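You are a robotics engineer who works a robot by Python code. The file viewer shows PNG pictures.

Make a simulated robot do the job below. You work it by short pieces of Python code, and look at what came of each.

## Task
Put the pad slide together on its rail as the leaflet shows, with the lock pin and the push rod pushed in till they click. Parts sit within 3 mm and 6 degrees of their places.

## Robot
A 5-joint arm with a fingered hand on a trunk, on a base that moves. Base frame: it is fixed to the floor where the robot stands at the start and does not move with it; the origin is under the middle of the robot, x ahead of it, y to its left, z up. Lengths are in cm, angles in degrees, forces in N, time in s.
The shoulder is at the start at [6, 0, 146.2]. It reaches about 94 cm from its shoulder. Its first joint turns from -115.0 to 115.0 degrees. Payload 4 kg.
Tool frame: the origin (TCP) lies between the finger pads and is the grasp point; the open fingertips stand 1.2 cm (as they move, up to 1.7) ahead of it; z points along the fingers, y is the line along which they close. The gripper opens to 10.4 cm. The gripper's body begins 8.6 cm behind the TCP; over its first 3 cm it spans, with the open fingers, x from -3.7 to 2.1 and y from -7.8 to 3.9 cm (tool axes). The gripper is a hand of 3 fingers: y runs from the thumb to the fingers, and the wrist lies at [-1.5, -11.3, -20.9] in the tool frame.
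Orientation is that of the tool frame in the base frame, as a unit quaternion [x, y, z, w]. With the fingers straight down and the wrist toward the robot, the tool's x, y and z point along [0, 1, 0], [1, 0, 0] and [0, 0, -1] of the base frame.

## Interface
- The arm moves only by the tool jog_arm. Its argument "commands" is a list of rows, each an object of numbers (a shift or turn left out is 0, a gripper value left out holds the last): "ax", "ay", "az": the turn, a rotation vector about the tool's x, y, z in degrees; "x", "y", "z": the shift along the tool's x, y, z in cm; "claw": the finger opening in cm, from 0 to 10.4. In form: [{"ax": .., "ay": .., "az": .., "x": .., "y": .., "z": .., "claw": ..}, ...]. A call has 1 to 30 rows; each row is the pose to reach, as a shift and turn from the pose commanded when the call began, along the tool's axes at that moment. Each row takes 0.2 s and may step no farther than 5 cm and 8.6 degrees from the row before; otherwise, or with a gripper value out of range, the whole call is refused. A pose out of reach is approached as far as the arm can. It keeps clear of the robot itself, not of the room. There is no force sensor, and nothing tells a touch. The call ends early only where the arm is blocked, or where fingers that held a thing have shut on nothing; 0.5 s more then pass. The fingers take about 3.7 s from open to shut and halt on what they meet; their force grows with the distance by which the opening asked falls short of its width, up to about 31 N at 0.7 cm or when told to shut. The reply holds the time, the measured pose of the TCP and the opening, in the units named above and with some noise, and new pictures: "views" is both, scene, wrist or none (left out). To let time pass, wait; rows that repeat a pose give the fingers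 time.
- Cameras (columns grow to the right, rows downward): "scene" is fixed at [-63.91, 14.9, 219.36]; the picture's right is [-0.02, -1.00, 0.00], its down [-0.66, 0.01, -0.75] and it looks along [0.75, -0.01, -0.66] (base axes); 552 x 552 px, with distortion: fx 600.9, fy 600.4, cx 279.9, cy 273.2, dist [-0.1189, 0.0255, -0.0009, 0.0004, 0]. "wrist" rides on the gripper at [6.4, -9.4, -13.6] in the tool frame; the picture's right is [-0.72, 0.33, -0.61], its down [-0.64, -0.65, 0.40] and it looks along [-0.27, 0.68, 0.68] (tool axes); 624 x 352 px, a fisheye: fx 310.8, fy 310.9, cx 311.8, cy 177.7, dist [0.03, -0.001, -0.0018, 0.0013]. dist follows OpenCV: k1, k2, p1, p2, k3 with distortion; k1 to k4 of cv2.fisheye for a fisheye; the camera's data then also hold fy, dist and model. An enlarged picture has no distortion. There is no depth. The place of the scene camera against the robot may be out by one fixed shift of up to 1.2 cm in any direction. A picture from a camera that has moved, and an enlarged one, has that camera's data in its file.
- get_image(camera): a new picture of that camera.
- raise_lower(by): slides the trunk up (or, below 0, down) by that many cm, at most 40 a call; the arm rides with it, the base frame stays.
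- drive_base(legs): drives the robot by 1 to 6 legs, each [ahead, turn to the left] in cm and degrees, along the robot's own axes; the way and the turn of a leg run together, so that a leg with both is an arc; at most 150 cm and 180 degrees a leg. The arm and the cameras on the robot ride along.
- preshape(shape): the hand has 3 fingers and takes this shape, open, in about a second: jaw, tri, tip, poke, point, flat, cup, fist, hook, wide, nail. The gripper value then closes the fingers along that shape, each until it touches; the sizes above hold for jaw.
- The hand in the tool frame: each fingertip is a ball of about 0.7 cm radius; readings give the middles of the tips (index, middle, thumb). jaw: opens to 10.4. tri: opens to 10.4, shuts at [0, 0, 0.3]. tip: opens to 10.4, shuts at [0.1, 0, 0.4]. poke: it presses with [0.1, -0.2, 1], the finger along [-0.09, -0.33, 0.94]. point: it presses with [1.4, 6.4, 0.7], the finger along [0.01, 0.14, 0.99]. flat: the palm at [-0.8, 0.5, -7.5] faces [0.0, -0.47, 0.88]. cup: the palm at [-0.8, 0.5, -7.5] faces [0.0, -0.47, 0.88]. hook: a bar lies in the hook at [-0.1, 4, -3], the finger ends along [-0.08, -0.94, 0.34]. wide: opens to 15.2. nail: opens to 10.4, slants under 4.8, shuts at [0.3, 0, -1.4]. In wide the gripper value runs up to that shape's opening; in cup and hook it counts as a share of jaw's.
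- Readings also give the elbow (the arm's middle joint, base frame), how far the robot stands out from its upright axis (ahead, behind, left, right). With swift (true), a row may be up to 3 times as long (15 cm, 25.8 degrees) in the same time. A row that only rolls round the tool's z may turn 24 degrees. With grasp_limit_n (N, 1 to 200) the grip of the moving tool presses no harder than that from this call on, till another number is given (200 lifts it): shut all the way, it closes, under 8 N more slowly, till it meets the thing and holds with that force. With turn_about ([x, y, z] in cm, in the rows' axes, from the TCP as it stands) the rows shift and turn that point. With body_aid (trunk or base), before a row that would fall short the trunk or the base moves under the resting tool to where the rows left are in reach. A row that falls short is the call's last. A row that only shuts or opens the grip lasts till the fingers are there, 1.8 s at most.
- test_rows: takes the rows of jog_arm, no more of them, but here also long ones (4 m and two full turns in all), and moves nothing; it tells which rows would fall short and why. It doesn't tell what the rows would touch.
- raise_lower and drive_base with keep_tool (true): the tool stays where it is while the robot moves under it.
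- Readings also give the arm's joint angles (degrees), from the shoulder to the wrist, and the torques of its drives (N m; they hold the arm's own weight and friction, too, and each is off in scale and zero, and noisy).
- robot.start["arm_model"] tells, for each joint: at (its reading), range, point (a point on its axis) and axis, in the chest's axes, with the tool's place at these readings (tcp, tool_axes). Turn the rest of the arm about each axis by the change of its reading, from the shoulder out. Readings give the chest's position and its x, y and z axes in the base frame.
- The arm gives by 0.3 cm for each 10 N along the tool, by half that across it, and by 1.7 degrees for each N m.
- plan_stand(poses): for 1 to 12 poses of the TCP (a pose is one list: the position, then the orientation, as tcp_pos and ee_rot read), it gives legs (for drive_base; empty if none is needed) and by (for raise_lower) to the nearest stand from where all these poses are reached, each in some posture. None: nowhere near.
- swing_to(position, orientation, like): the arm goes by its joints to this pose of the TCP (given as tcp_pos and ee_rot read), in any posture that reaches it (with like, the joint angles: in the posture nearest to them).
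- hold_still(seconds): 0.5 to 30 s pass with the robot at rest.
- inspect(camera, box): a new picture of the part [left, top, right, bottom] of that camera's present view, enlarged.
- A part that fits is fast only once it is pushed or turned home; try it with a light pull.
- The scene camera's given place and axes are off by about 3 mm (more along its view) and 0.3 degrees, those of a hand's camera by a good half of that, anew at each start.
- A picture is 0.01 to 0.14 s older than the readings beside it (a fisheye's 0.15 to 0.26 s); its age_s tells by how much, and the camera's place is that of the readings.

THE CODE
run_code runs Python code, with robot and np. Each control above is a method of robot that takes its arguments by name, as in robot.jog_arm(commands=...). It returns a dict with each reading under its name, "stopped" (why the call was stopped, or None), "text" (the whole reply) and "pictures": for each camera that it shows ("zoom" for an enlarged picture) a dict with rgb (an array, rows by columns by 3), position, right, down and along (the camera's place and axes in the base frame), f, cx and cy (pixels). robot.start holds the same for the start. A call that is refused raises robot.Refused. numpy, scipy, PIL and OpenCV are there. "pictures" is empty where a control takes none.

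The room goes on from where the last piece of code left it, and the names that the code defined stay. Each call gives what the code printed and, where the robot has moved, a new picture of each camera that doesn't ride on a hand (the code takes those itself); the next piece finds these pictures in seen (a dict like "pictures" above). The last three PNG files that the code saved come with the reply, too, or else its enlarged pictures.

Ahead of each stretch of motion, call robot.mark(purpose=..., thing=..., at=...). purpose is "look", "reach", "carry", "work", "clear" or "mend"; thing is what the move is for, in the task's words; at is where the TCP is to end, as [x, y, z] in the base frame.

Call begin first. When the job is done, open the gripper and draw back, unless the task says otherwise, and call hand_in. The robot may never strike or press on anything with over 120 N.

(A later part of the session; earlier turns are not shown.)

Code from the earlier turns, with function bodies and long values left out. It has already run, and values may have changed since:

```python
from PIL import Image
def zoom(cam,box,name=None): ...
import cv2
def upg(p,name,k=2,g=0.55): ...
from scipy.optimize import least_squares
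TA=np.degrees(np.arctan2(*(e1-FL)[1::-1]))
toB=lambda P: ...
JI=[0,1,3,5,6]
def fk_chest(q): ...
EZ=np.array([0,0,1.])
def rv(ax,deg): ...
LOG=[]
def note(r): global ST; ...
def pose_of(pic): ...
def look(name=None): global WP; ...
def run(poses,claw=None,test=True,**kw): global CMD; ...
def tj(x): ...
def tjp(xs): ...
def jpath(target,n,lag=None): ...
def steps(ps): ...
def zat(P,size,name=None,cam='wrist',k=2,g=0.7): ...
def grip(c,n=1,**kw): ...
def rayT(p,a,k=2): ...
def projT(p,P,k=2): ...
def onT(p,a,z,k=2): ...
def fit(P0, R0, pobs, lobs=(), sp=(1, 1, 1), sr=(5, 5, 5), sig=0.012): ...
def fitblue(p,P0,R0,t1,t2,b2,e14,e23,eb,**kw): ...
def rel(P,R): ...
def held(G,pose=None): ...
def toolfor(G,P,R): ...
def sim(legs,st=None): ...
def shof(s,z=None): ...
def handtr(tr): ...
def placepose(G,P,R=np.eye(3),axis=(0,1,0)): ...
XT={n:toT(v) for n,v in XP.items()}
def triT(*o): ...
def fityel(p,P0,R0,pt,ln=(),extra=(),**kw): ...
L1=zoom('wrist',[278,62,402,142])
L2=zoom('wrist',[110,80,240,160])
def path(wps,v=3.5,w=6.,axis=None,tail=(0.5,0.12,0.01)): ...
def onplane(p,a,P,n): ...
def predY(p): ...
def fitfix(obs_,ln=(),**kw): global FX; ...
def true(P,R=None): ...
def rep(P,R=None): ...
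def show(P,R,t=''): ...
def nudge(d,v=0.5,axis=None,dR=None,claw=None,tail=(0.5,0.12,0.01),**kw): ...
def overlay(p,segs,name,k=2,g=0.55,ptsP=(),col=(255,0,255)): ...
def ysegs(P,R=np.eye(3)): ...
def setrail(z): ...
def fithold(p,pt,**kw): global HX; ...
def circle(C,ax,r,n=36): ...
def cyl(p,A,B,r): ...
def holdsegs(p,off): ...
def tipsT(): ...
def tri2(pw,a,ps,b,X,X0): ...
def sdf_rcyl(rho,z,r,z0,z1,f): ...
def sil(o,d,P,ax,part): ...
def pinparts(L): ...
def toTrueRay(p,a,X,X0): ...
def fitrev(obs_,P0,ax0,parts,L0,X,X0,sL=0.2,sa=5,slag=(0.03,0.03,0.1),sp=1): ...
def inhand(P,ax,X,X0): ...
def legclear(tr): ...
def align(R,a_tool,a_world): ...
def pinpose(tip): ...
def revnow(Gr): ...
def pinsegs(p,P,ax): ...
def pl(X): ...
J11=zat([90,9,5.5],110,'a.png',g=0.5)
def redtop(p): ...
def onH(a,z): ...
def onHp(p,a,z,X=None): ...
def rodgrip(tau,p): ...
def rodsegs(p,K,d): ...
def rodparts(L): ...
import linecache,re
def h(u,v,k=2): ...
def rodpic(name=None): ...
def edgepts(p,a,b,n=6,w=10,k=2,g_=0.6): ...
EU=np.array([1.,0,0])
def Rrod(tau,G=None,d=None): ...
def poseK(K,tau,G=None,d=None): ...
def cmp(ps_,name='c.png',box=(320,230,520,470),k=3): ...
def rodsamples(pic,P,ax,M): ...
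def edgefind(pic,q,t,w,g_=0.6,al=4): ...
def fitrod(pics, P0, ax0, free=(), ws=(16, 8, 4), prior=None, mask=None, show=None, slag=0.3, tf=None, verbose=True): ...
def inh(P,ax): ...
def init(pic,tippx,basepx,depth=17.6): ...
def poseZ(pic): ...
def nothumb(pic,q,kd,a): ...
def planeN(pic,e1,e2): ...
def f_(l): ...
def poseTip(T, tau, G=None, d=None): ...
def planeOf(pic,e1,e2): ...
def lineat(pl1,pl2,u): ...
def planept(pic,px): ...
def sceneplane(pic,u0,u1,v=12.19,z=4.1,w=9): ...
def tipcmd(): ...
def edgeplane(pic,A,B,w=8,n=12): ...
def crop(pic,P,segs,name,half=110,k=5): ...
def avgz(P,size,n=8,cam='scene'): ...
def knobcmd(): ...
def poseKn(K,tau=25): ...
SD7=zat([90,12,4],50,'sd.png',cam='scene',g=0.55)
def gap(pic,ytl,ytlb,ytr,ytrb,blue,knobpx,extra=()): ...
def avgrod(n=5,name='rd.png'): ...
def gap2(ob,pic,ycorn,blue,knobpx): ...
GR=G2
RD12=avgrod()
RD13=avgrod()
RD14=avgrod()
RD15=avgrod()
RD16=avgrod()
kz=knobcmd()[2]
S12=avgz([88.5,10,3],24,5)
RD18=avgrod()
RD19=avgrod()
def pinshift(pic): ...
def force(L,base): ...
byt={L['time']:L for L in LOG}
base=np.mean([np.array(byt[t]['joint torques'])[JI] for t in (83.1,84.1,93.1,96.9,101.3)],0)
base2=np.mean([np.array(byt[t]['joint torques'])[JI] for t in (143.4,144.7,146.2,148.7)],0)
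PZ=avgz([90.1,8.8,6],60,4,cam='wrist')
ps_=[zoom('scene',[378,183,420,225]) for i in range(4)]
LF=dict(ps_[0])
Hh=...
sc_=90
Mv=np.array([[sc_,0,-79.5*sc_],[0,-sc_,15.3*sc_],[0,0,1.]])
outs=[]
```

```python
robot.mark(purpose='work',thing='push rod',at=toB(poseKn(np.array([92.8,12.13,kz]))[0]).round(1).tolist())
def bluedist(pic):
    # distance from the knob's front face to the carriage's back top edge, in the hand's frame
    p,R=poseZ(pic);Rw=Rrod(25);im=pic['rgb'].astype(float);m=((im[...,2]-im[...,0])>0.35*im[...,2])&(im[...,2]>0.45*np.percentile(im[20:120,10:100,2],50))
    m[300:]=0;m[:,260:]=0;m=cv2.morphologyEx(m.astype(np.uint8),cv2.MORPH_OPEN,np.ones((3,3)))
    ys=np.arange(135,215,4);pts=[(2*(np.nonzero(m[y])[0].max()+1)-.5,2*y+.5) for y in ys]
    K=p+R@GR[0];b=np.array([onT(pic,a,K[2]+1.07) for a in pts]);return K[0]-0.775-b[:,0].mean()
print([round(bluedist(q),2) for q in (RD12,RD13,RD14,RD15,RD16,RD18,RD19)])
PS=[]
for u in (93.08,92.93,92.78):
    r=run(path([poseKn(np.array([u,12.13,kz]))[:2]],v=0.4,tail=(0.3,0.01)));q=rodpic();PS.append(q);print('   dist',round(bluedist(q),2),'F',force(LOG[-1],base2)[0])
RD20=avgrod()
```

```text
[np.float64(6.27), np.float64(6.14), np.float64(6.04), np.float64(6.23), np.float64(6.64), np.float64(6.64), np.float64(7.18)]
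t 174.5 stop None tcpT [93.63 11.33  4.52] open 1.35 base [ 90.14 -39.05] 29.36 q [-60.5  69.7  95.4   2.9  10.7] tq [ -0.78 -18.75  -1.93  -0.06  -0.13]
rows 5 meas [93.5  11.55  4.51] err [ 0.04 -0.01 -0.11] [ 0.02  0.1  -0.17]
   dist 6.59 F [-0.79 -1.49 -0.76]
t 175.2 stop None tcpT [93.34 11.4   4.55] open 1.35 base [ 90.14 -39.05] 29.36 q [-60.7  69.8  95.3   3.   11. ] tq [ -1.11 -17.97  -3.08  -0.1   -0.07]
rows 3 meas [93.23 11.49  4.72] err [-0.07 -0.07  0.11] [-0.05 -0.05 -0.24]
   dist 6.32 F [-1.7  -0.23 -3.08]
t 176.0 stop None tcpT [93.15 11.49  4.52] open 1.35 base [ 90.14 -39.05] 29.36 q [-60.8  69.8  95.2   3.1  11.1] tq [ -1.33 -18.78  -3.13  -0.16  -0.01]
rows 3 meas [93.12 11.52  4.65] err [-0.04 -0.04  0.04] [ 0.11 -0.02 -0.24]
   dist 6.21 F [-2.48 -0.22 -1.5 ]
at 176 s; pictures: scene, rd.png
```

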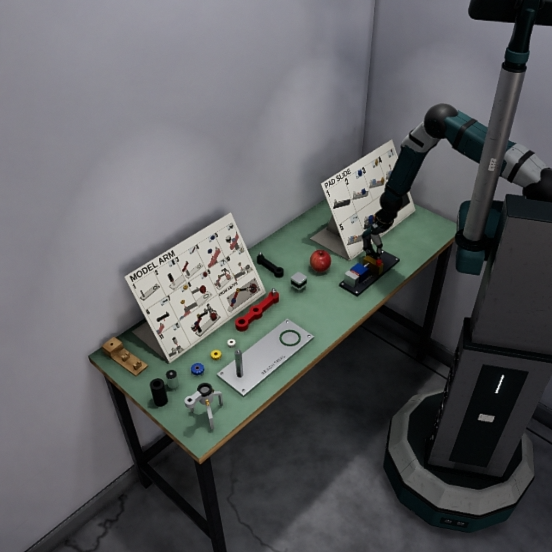

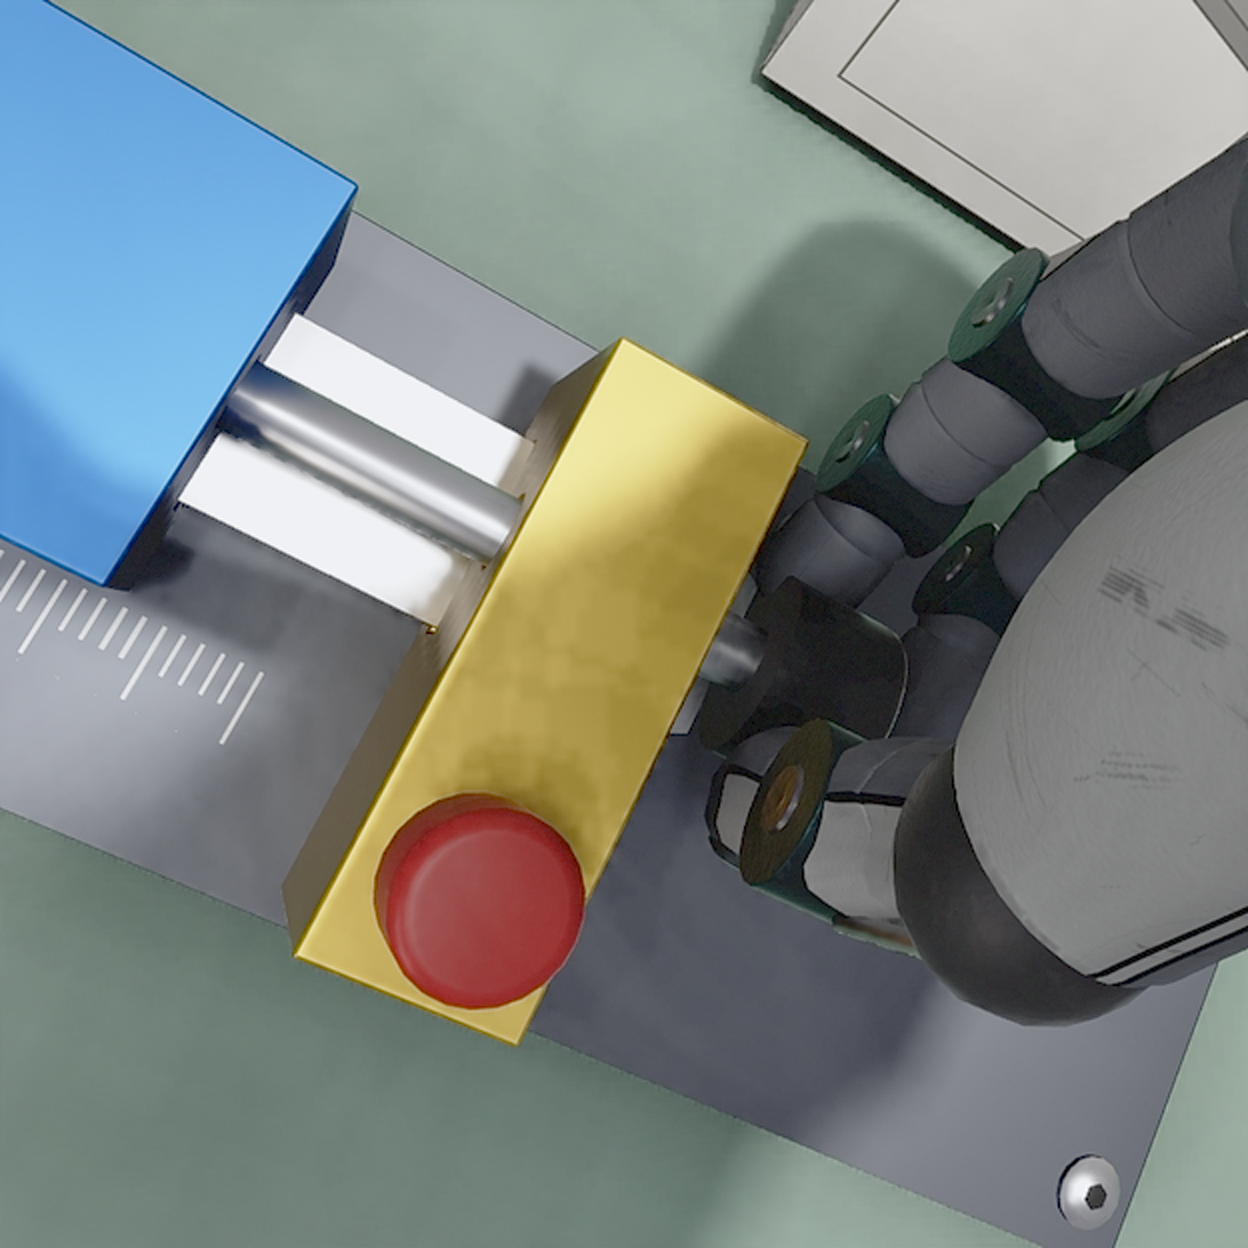

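```python
def bsegs(ub): 
    c=[np.array([u,v,5.26]) for u,v in ((ub,9.88),(ub,14.44),(ub-4.39,14.44),(ub-4.39,9.88))];return [(c[i],c[(i+1)%4]) for i in range(4)]
crop(S12,[91.5,12.2,4.6],rodsegs(S12,np.array([95.34+0.775,12.18,4.19]),-EU)+bsegs(87.83),'o.png',half=160,k=4)
crop(SD7,[91.5,12.2,4.6],rodsegs(SD7,np.array([94.09+0.775,12.2,4.19]),-EU)+bsegs(86.9),'o2.png',half=130,k=5)
```

```text
Traceback (most recent call last):
  File "code156", line 3, in <module>
    crop(S12,[91.5,12.2,4.6],rodsegs(S12,np.array([95.34+0.775,12.18,4.19]),-EU)+bsegs(87.83),'o.png',half=160,k=4)
    ~~~~^^^^^^^^^^^^^^^^^^^^^^^^^^^^^^^^^^^^^^^^^^^^^^^^^^^^^^^^^^^^^^^^^^^^^^^^^^^^^^^^^^^^^^^^^^^^^^^^^^^^^^^^^^^
  File "code123", line 12, in crop
    im=cv2.resize((255*(pic['rgb'][y0:y0+2*half,x0:x0+2*half]/255.)**0.4).astype(np.uint8),None,fx=k,fy=k,interpolation=cv2.INTER_CUBIC)
cv2.error: OpenCV(4.12.0) /io/opencv/modules/imgproc/src/resize.cpp:4208: error: (-215:Assertion failed) !ssize.empty() in function 'resize'
at 176 s; pictures: none, as the robot has not moved
```

```python
crop(S12,[91.0,11.8,4.2],rodsegs(S12,np.array([95.34+0.775,12.18,4.19]),-EU)+bsegs(87.83),'o.png',half=150,k=4)
crop(SD7,[91.5,12.2,4.6],rodsegs(SD7,np.array([94.09+0.775,12.2,4.19]),-EU)+bsegs(86.9),'o2.png',half=140,k=5)
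```

```text
at 176 s; pictures: o.png, o2.png
```

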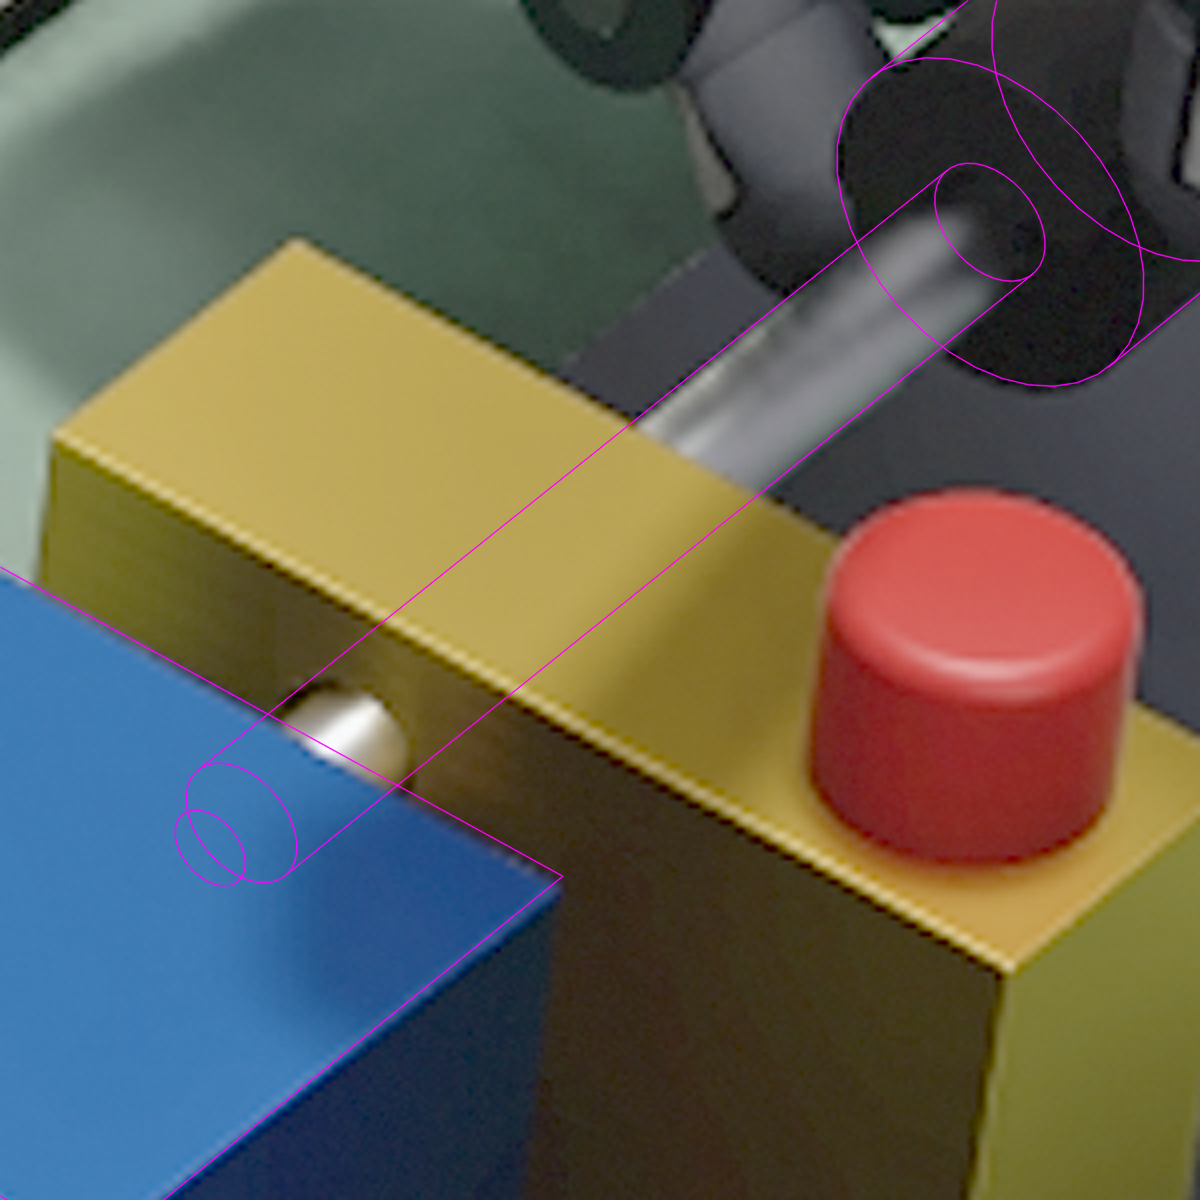

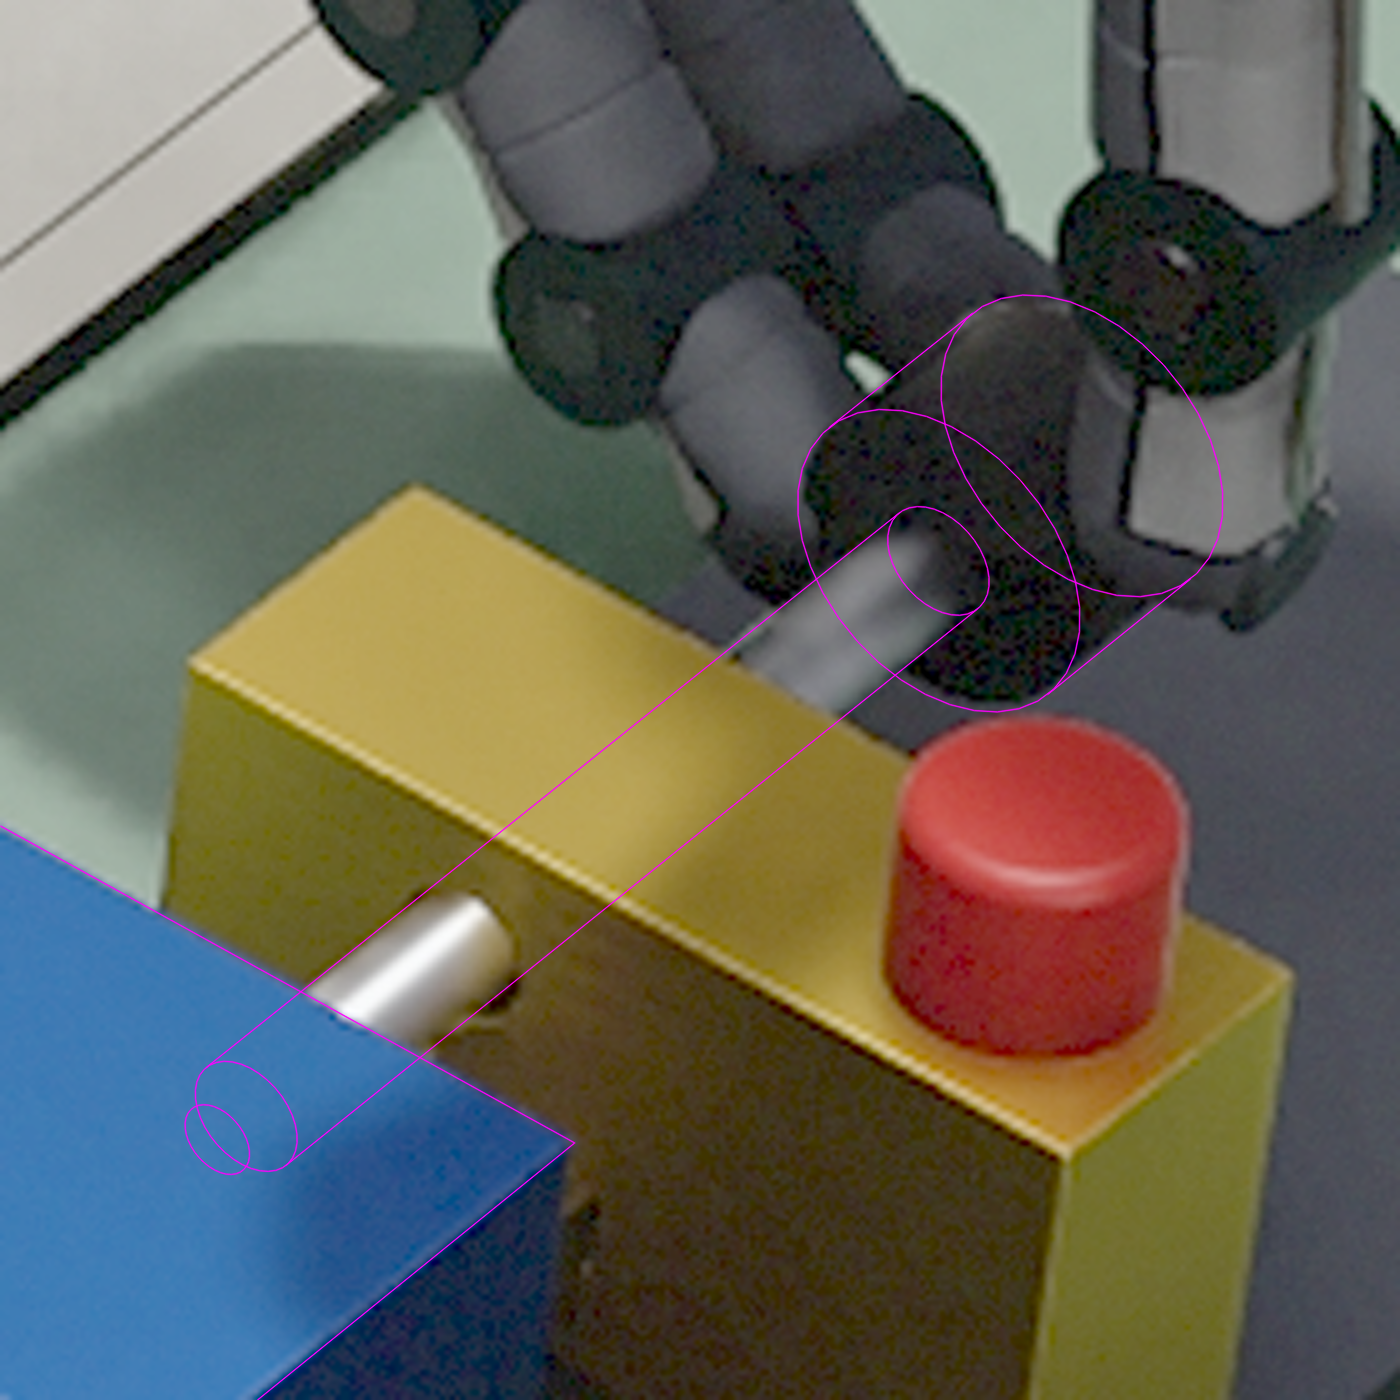

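```python
def save(pic,name,g_=0.42): Image.fromarray(cv2.resize((255*(pic['rgb']/255.)**g_).astype(np.uint8),None,fx=2,fy=2,interpolation=cv2.INTER_CUBIC)).save(name)
look();ZK=avgz([92.3,12.2,4.0],55,10,cam='wrist');save(ZK,'z1.png',0.4)
ZB=avgz([85.8,12.2,4.0],55,5,cam='wrist');save(ZB,'z2.png',0.45)
ZY=avgz([88.9,12.2,4.0],55,5,cam='wrist');save(ZY,'z3.png',0.6)
print(ZK['position'],ZB['position'],ZY['position'],RD20['position'])
```

```text
[ 90.04 -16.51  99.26] [ 90.04 -16.51  99.26] [ 90.04 -16.51  99.26] [ 90.04 -16.51  99.26]
at 176 s; pictures: z1.png, z2.png, z3.png
```

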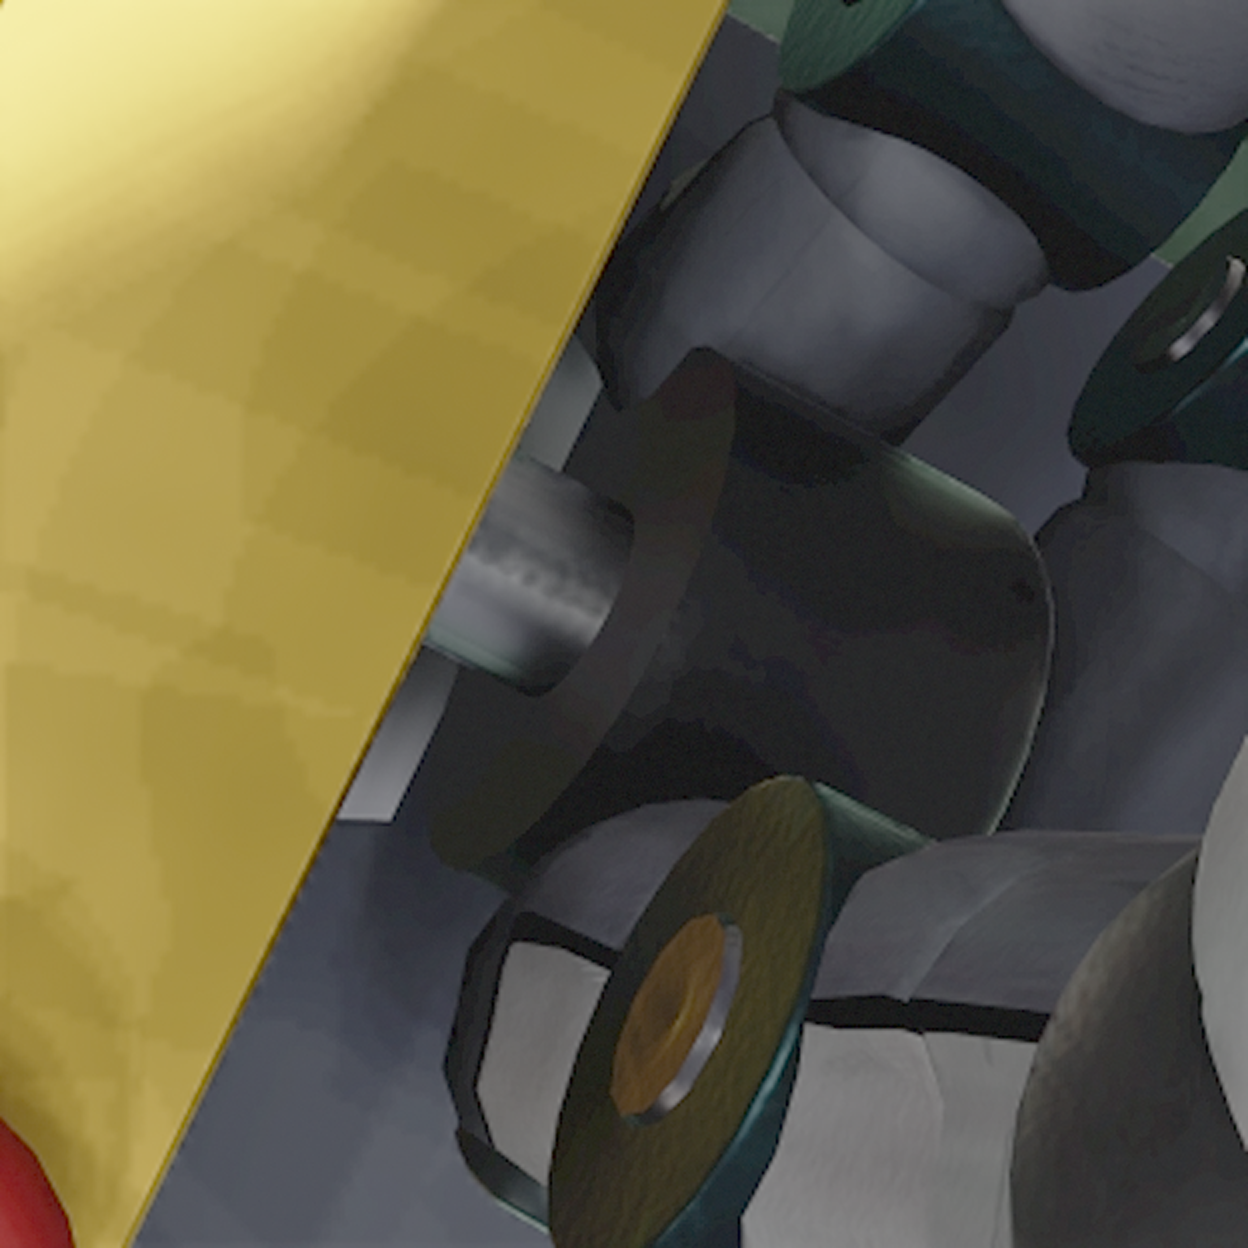

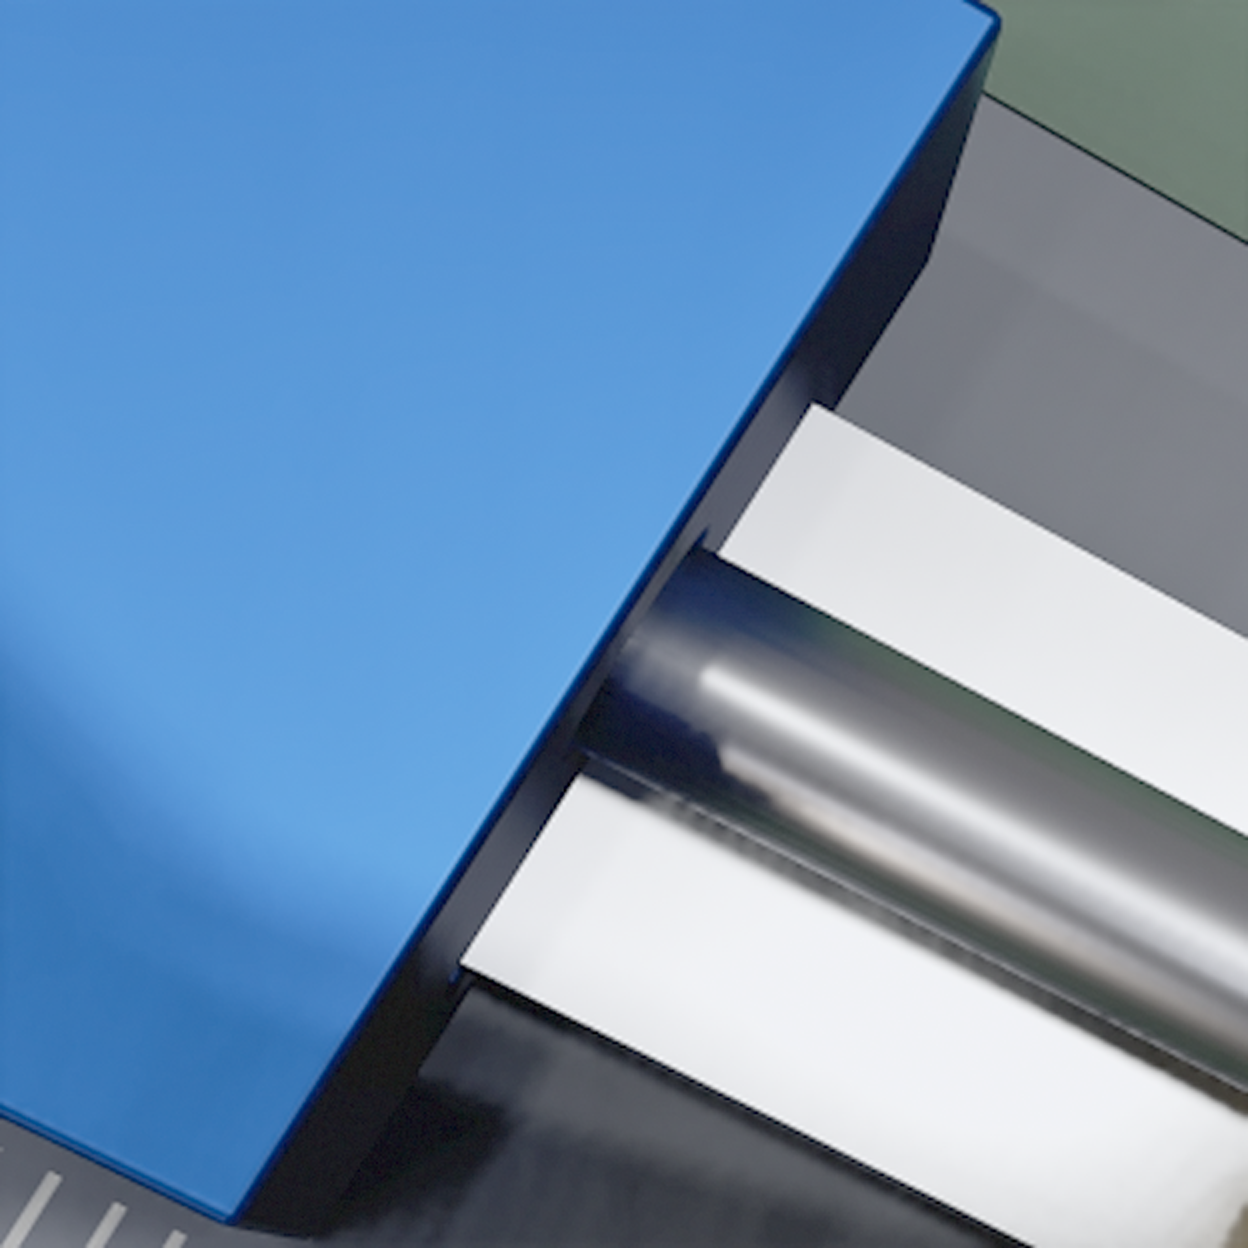

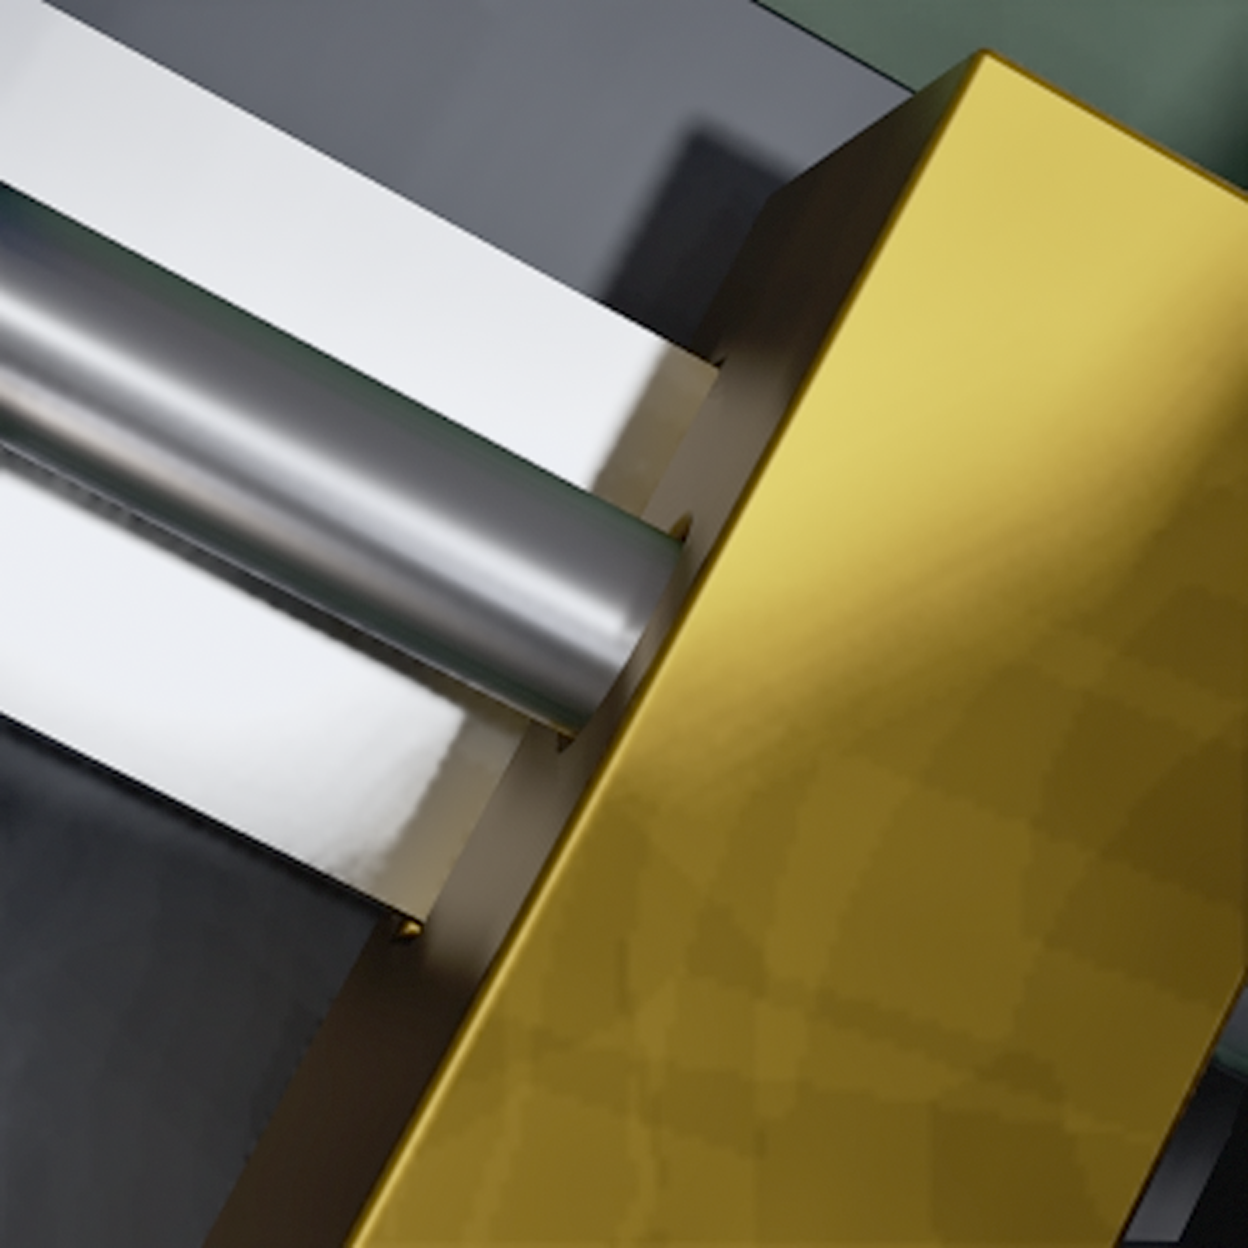

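```python
fitfix([(RD20,'screwFR',(1095,1196)),(RD20,'o20',(222,743)),(RD20,'i20',(261,673)),(RD20,'o10',(21,653)),(RD20,'o15',(123,698))],[(ZY,(300,141),'railB0','railB'),(ZY,(600,302),'railB0','railB'),(ZB,(1000,505),'railB0','railB'),(ZB,(700,1080),'railF0','railF'),(ZY,(200,809),'railF0','railF'),(ZB,(1100,159),'pBL','pBR'),(ZY,(830,43),'pBL','pBR'),(RD20,(150,869),'pFL','pFR'),(RD20,(800,1144),'pFL','pFR'),(RD20,(1165,1108),'pFR','pBR')],sr=(.15,.15,.4))
def tz(pic,a,z): return true(onplane(pic,a,rep([89,12,z]),FX[1]@EZ))
k1,k2=tz(ZK,(715,349),4.19),tz(ZK,(452,865),4.19);b1,b2=tz(ZB,(706,529),4.19),tz(ZB,(575,750),4.19)
print(k1,k2,b1,b2,'dist',((k1+k2)/2-(b1+b2)/2)[0]);print('blue at rail',tz(ZB,(813,402),2.86),tz(ZB,(460,963),2.86),'blue top',tz(ZB,(1001,20),5.24),tz(ZB,(233,1226),5.24))
print('yellow at rail',tz(ZY,(719,368),2.86),tz(ZY,(427,920),2.86),'hole',tz(ZY,(691,513),4.19),tz(ZY,(560,752),4.19))
def ringfit(pic,pts):
    def f(x): return [np.linalg.norm(true(onplane(pic,a,rep([x[0],12,4]),FX[1]@EU))[1:]-x[1:3])-r_ for a,r_ in pts]+[(x[2]-4.19)*2]
    return least_squares(f,[92.05,12.18,4.19])
s=ringfit(ZK,[(a,1.09) for a in [(715,349),(735,400),(718,505),(680,605),(560,795),(510,846),(452,865),(429,800),(450,690),(620,410),(665,375)]]+[(a,0.4) for a in [(632,520),(615,595),(575,668),(537,695)]]);print(s.x,s.fun)
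```

```text
fit [91.97 12.19  1.1 ] rpy [-0.03  0.23 -0.16] maxres 1.8 sd [0.01 0.   0.02 0.12 0.1  0.04]
 offset [-0.03  0.03 -0.19]
[92.1  13.23  4.19] [92.05 11.03  4.19] [85.8  12.56  4.19] [85.82 11.69  4.19] dist 6.263660159027182
blue at rail [85.82 13.36  2.86] [85.79 10.95  2.86] blue top [85.81 14.39  5.24] [85.76  9.83  5.24]
yellow at rail [88.86 13.37  2.86] [88.9  10.96  2.86] hole [88.88 12.62  4.19] [88.88 11.64  4.19]
[92.05 12.1   4.19] [ 0.02  0.    0.02  0.03 -0.   -0.   -0.02 -0.01  0.05 -0.03 -0.05 -0.   -0.03 -0.01 -0.03 -0.  ]
at 176 s; pictures: none, as the robot has not moved
```

```python
r=run(path([poseKn(np.array([91.1,12.12,kz]))[:2]],v=0.35,tail=(0.6,0.2,0.01)));print(ST['fingertips'],force(LOG[-1],base2)[0])
RD21=avgrod()
ZK2=avgz([92.3,12.2,4.0],55,6,cam='wrist');save(ZK2,'z1.png',0.4)
ZB2=avgz([85.8,12.2,4.0],55,4,cam='wrist');save(ZB2,'z2.png',0.45)
```

```text
t 177.7 stop None tcpT [93.06 11.36  4.65] open 1.36 base [ 90.16 -39.03] 29.26 q [-61.4  69.6  95.3   3.3  11.5] tq [-18.96 -20.17  -3.91  -0.4    0.99]
rows 8 meas [93.06 11.43  4.72] err [ 1.58 -0.12  0.11] [-0.14 -0.15 -0.19]
[[0.54, 2.08, 0.57], [-1.2, 1.07, 0.15], [-0.15, -0.94, 0.05]] [-37.9   -0.1    0.77]
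at 178 s; pictures: scene, rd.png, z1.png, z2.png
```

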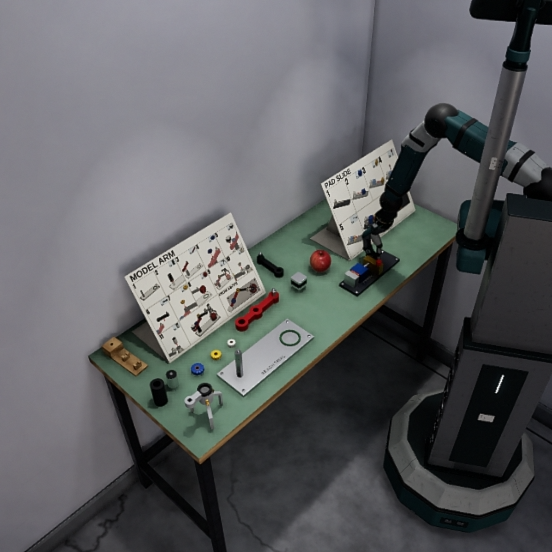

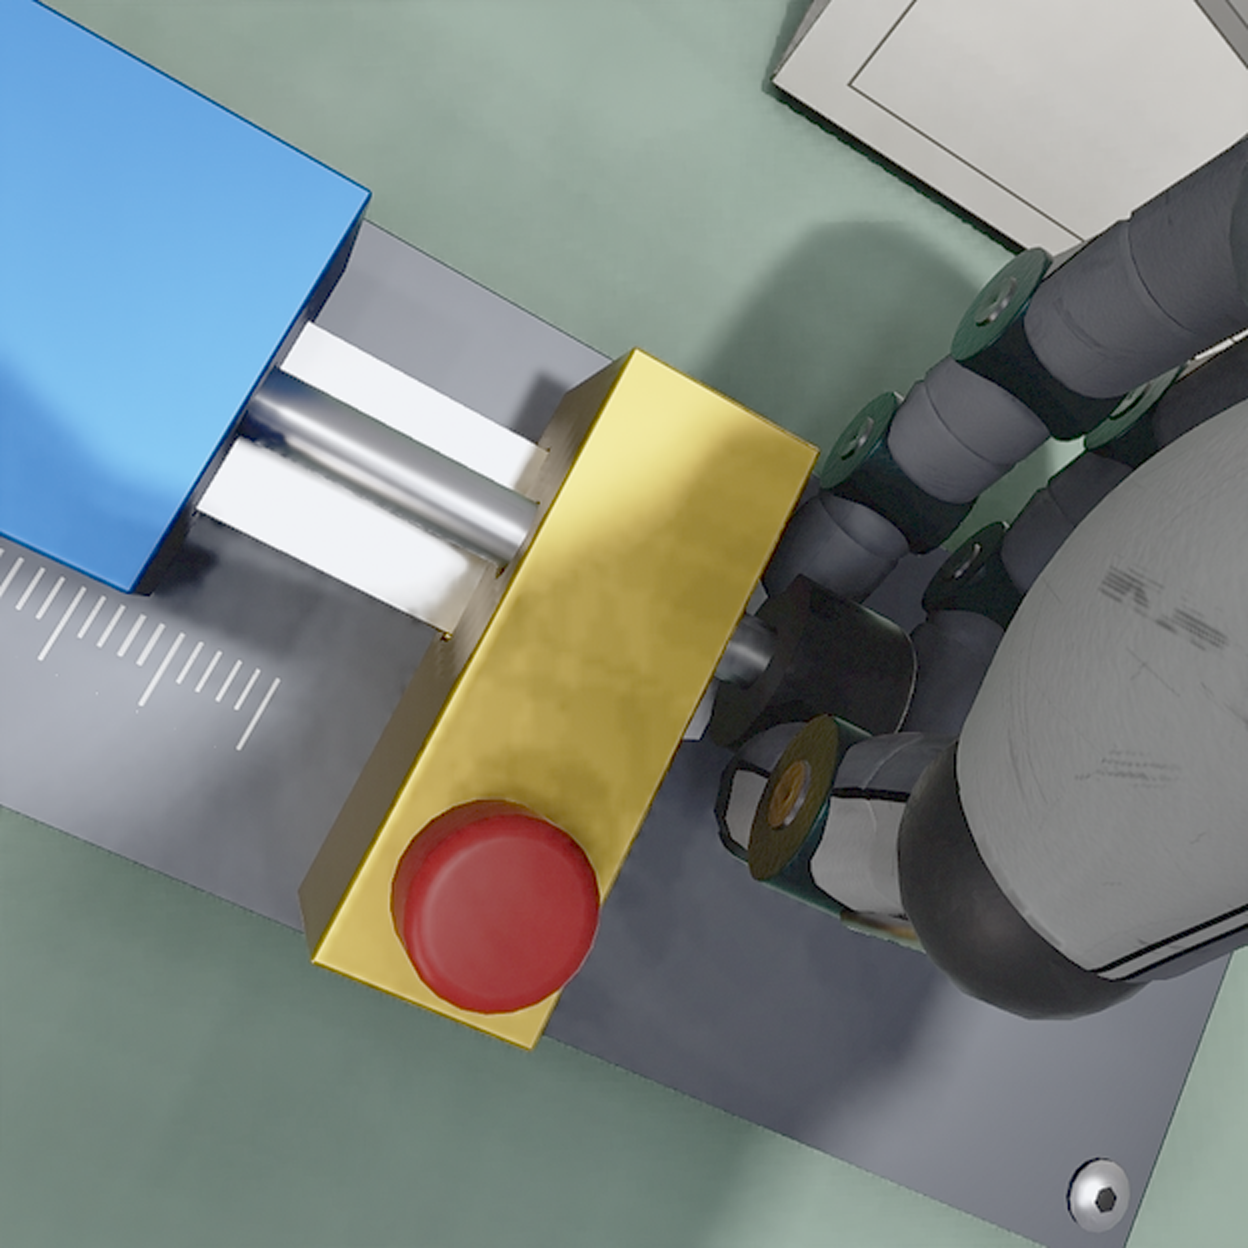

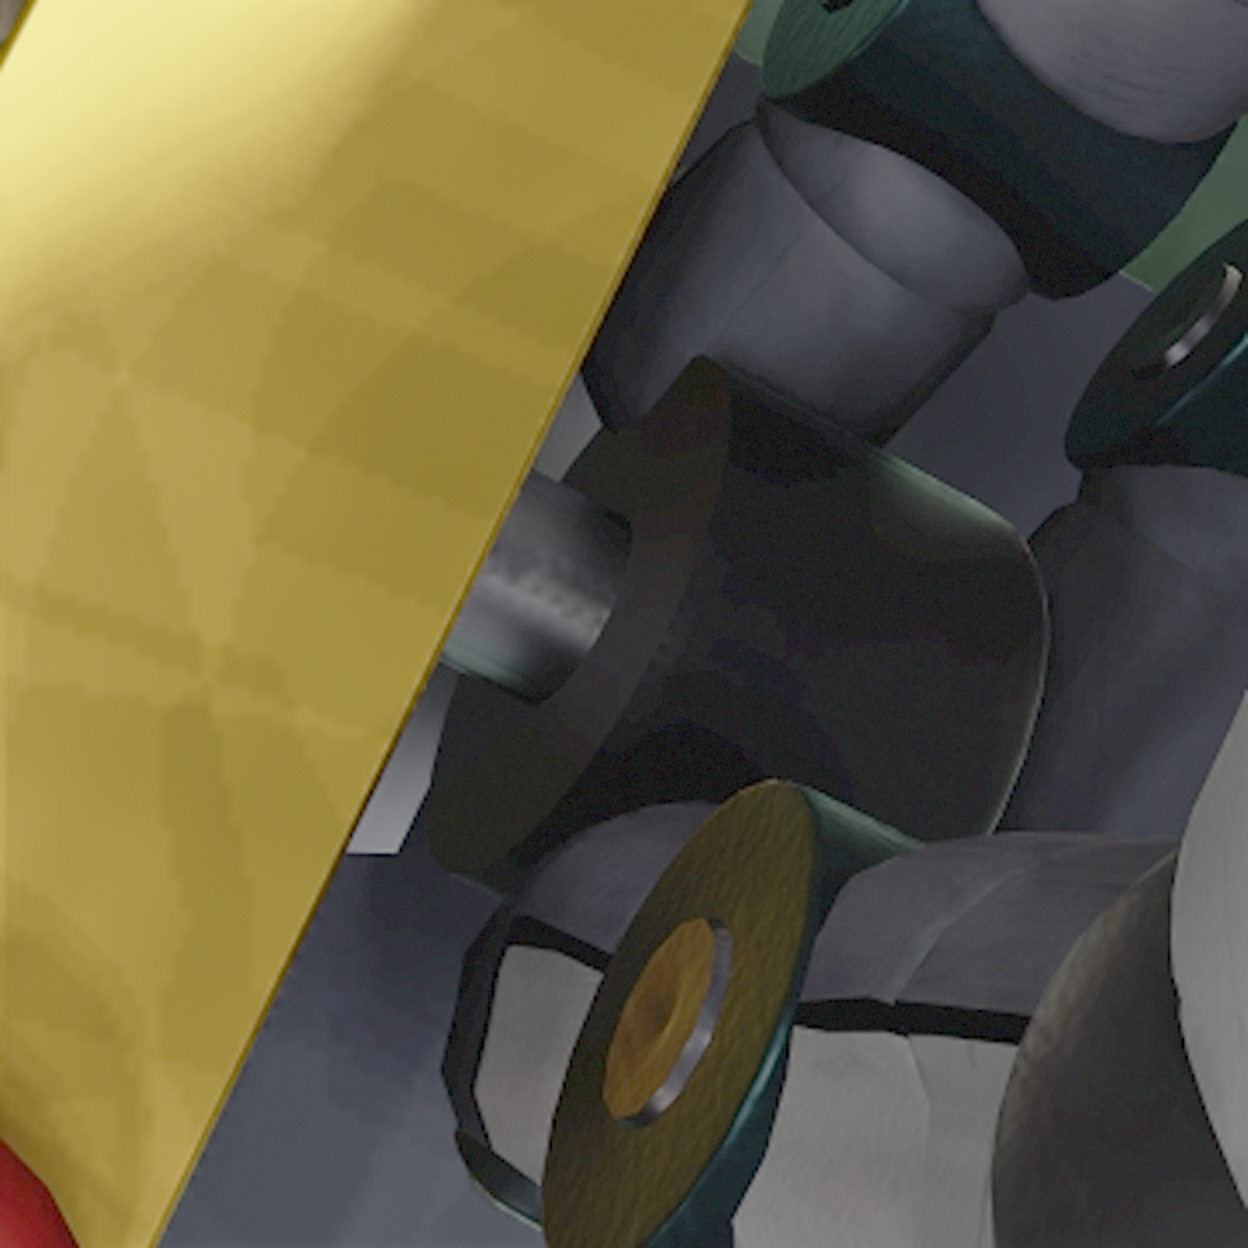

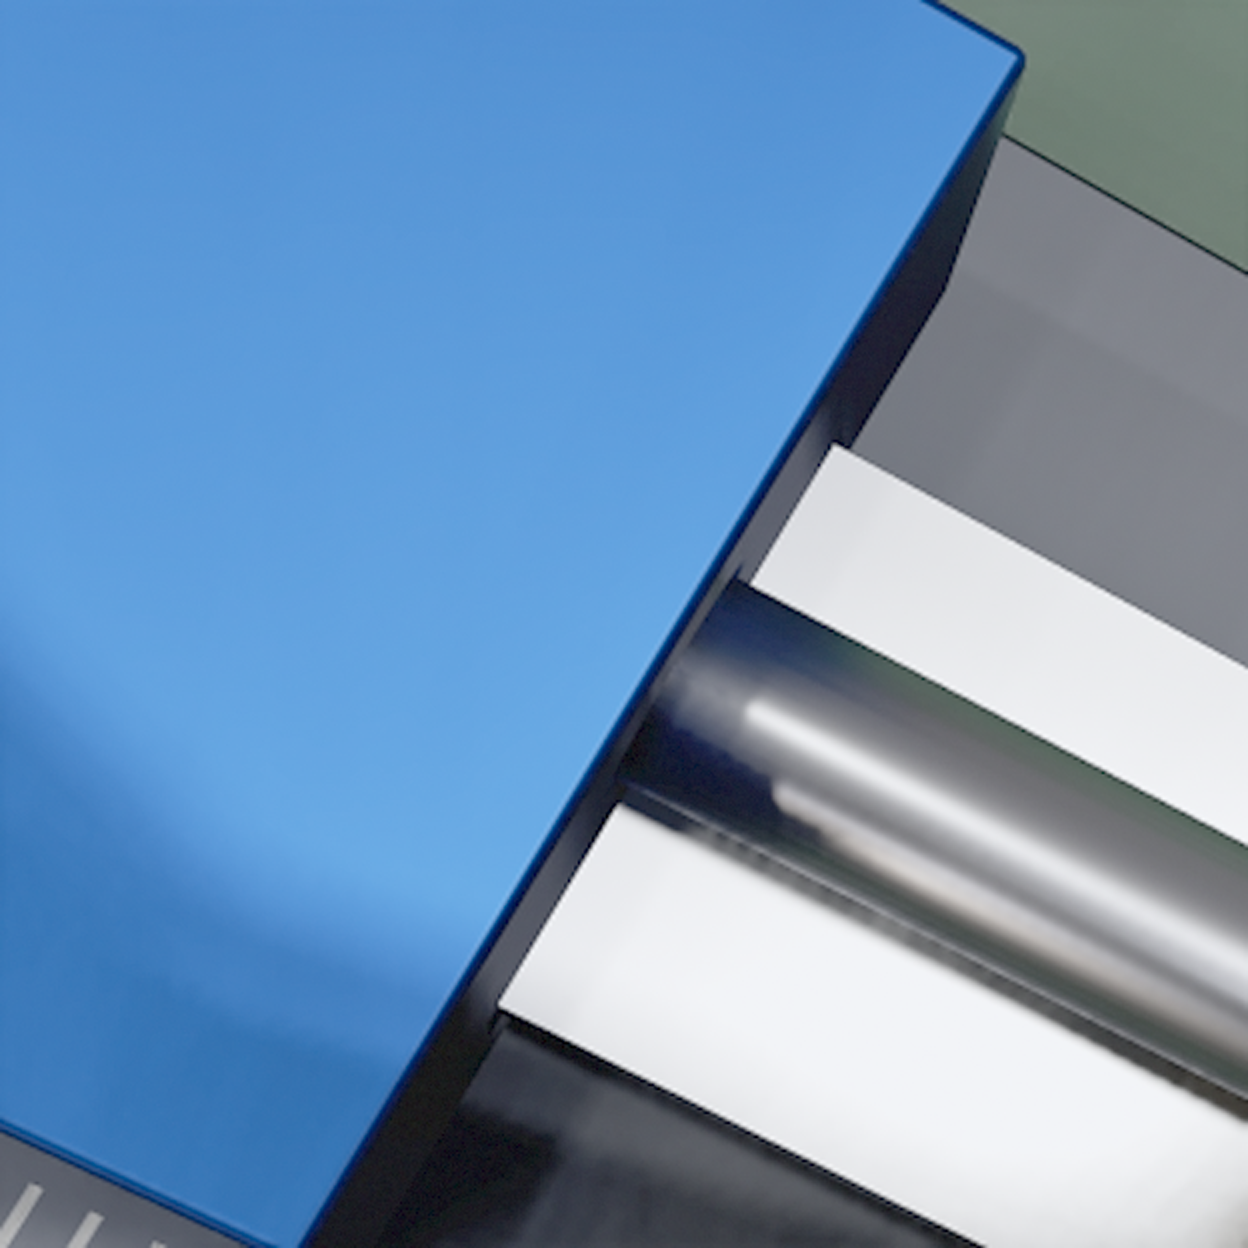

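```python
Kf=np.array([94.6,12.13,kz])
robot.mark(purpose='work',thing='push rod',at=toB(poseKn(Kf)[0]).round(1).tolist())
r=run(path([poseKn(Kf)[:2]],v=0.4,tail=(0.7,0.45,0.2,0.01)));print(ST['fingertips'],force(LOG[-1],base2)[0])
RD22=avgrod();Y22=zat([86.5,11.5,4],240,'y2.png',g=0.5);print(bluedist(RD22))
ZB3=avgz([87.8,12.2,4.0],55,4,cam='wrist');save(ZB3,'z2.png',0.45)
```

```text
t 180.2 stop None tcpT [94.87 11.34  4.55] open 1.31 base [ 90.14 -39.04] 29.36 q [-59.   69.7  95.2   3.2   8.8] tq [  0.6  -18.67  -3.14  -0.17  -0.12]
rows 12 meas [94.9  11.51  4.75] err [-0.07 -0.05  0.14] [-0.13 -0.09  0.16]
[[0.68, 1.91, 0.48], [-1.1, 1.09, 0.24], [-0.02, -1.01, 0.18]] [ 1.4  -0.16 -1.81]
6.242036379441686
at 180 s; pictures: scene, rd.png, y2.png, z2.png
```

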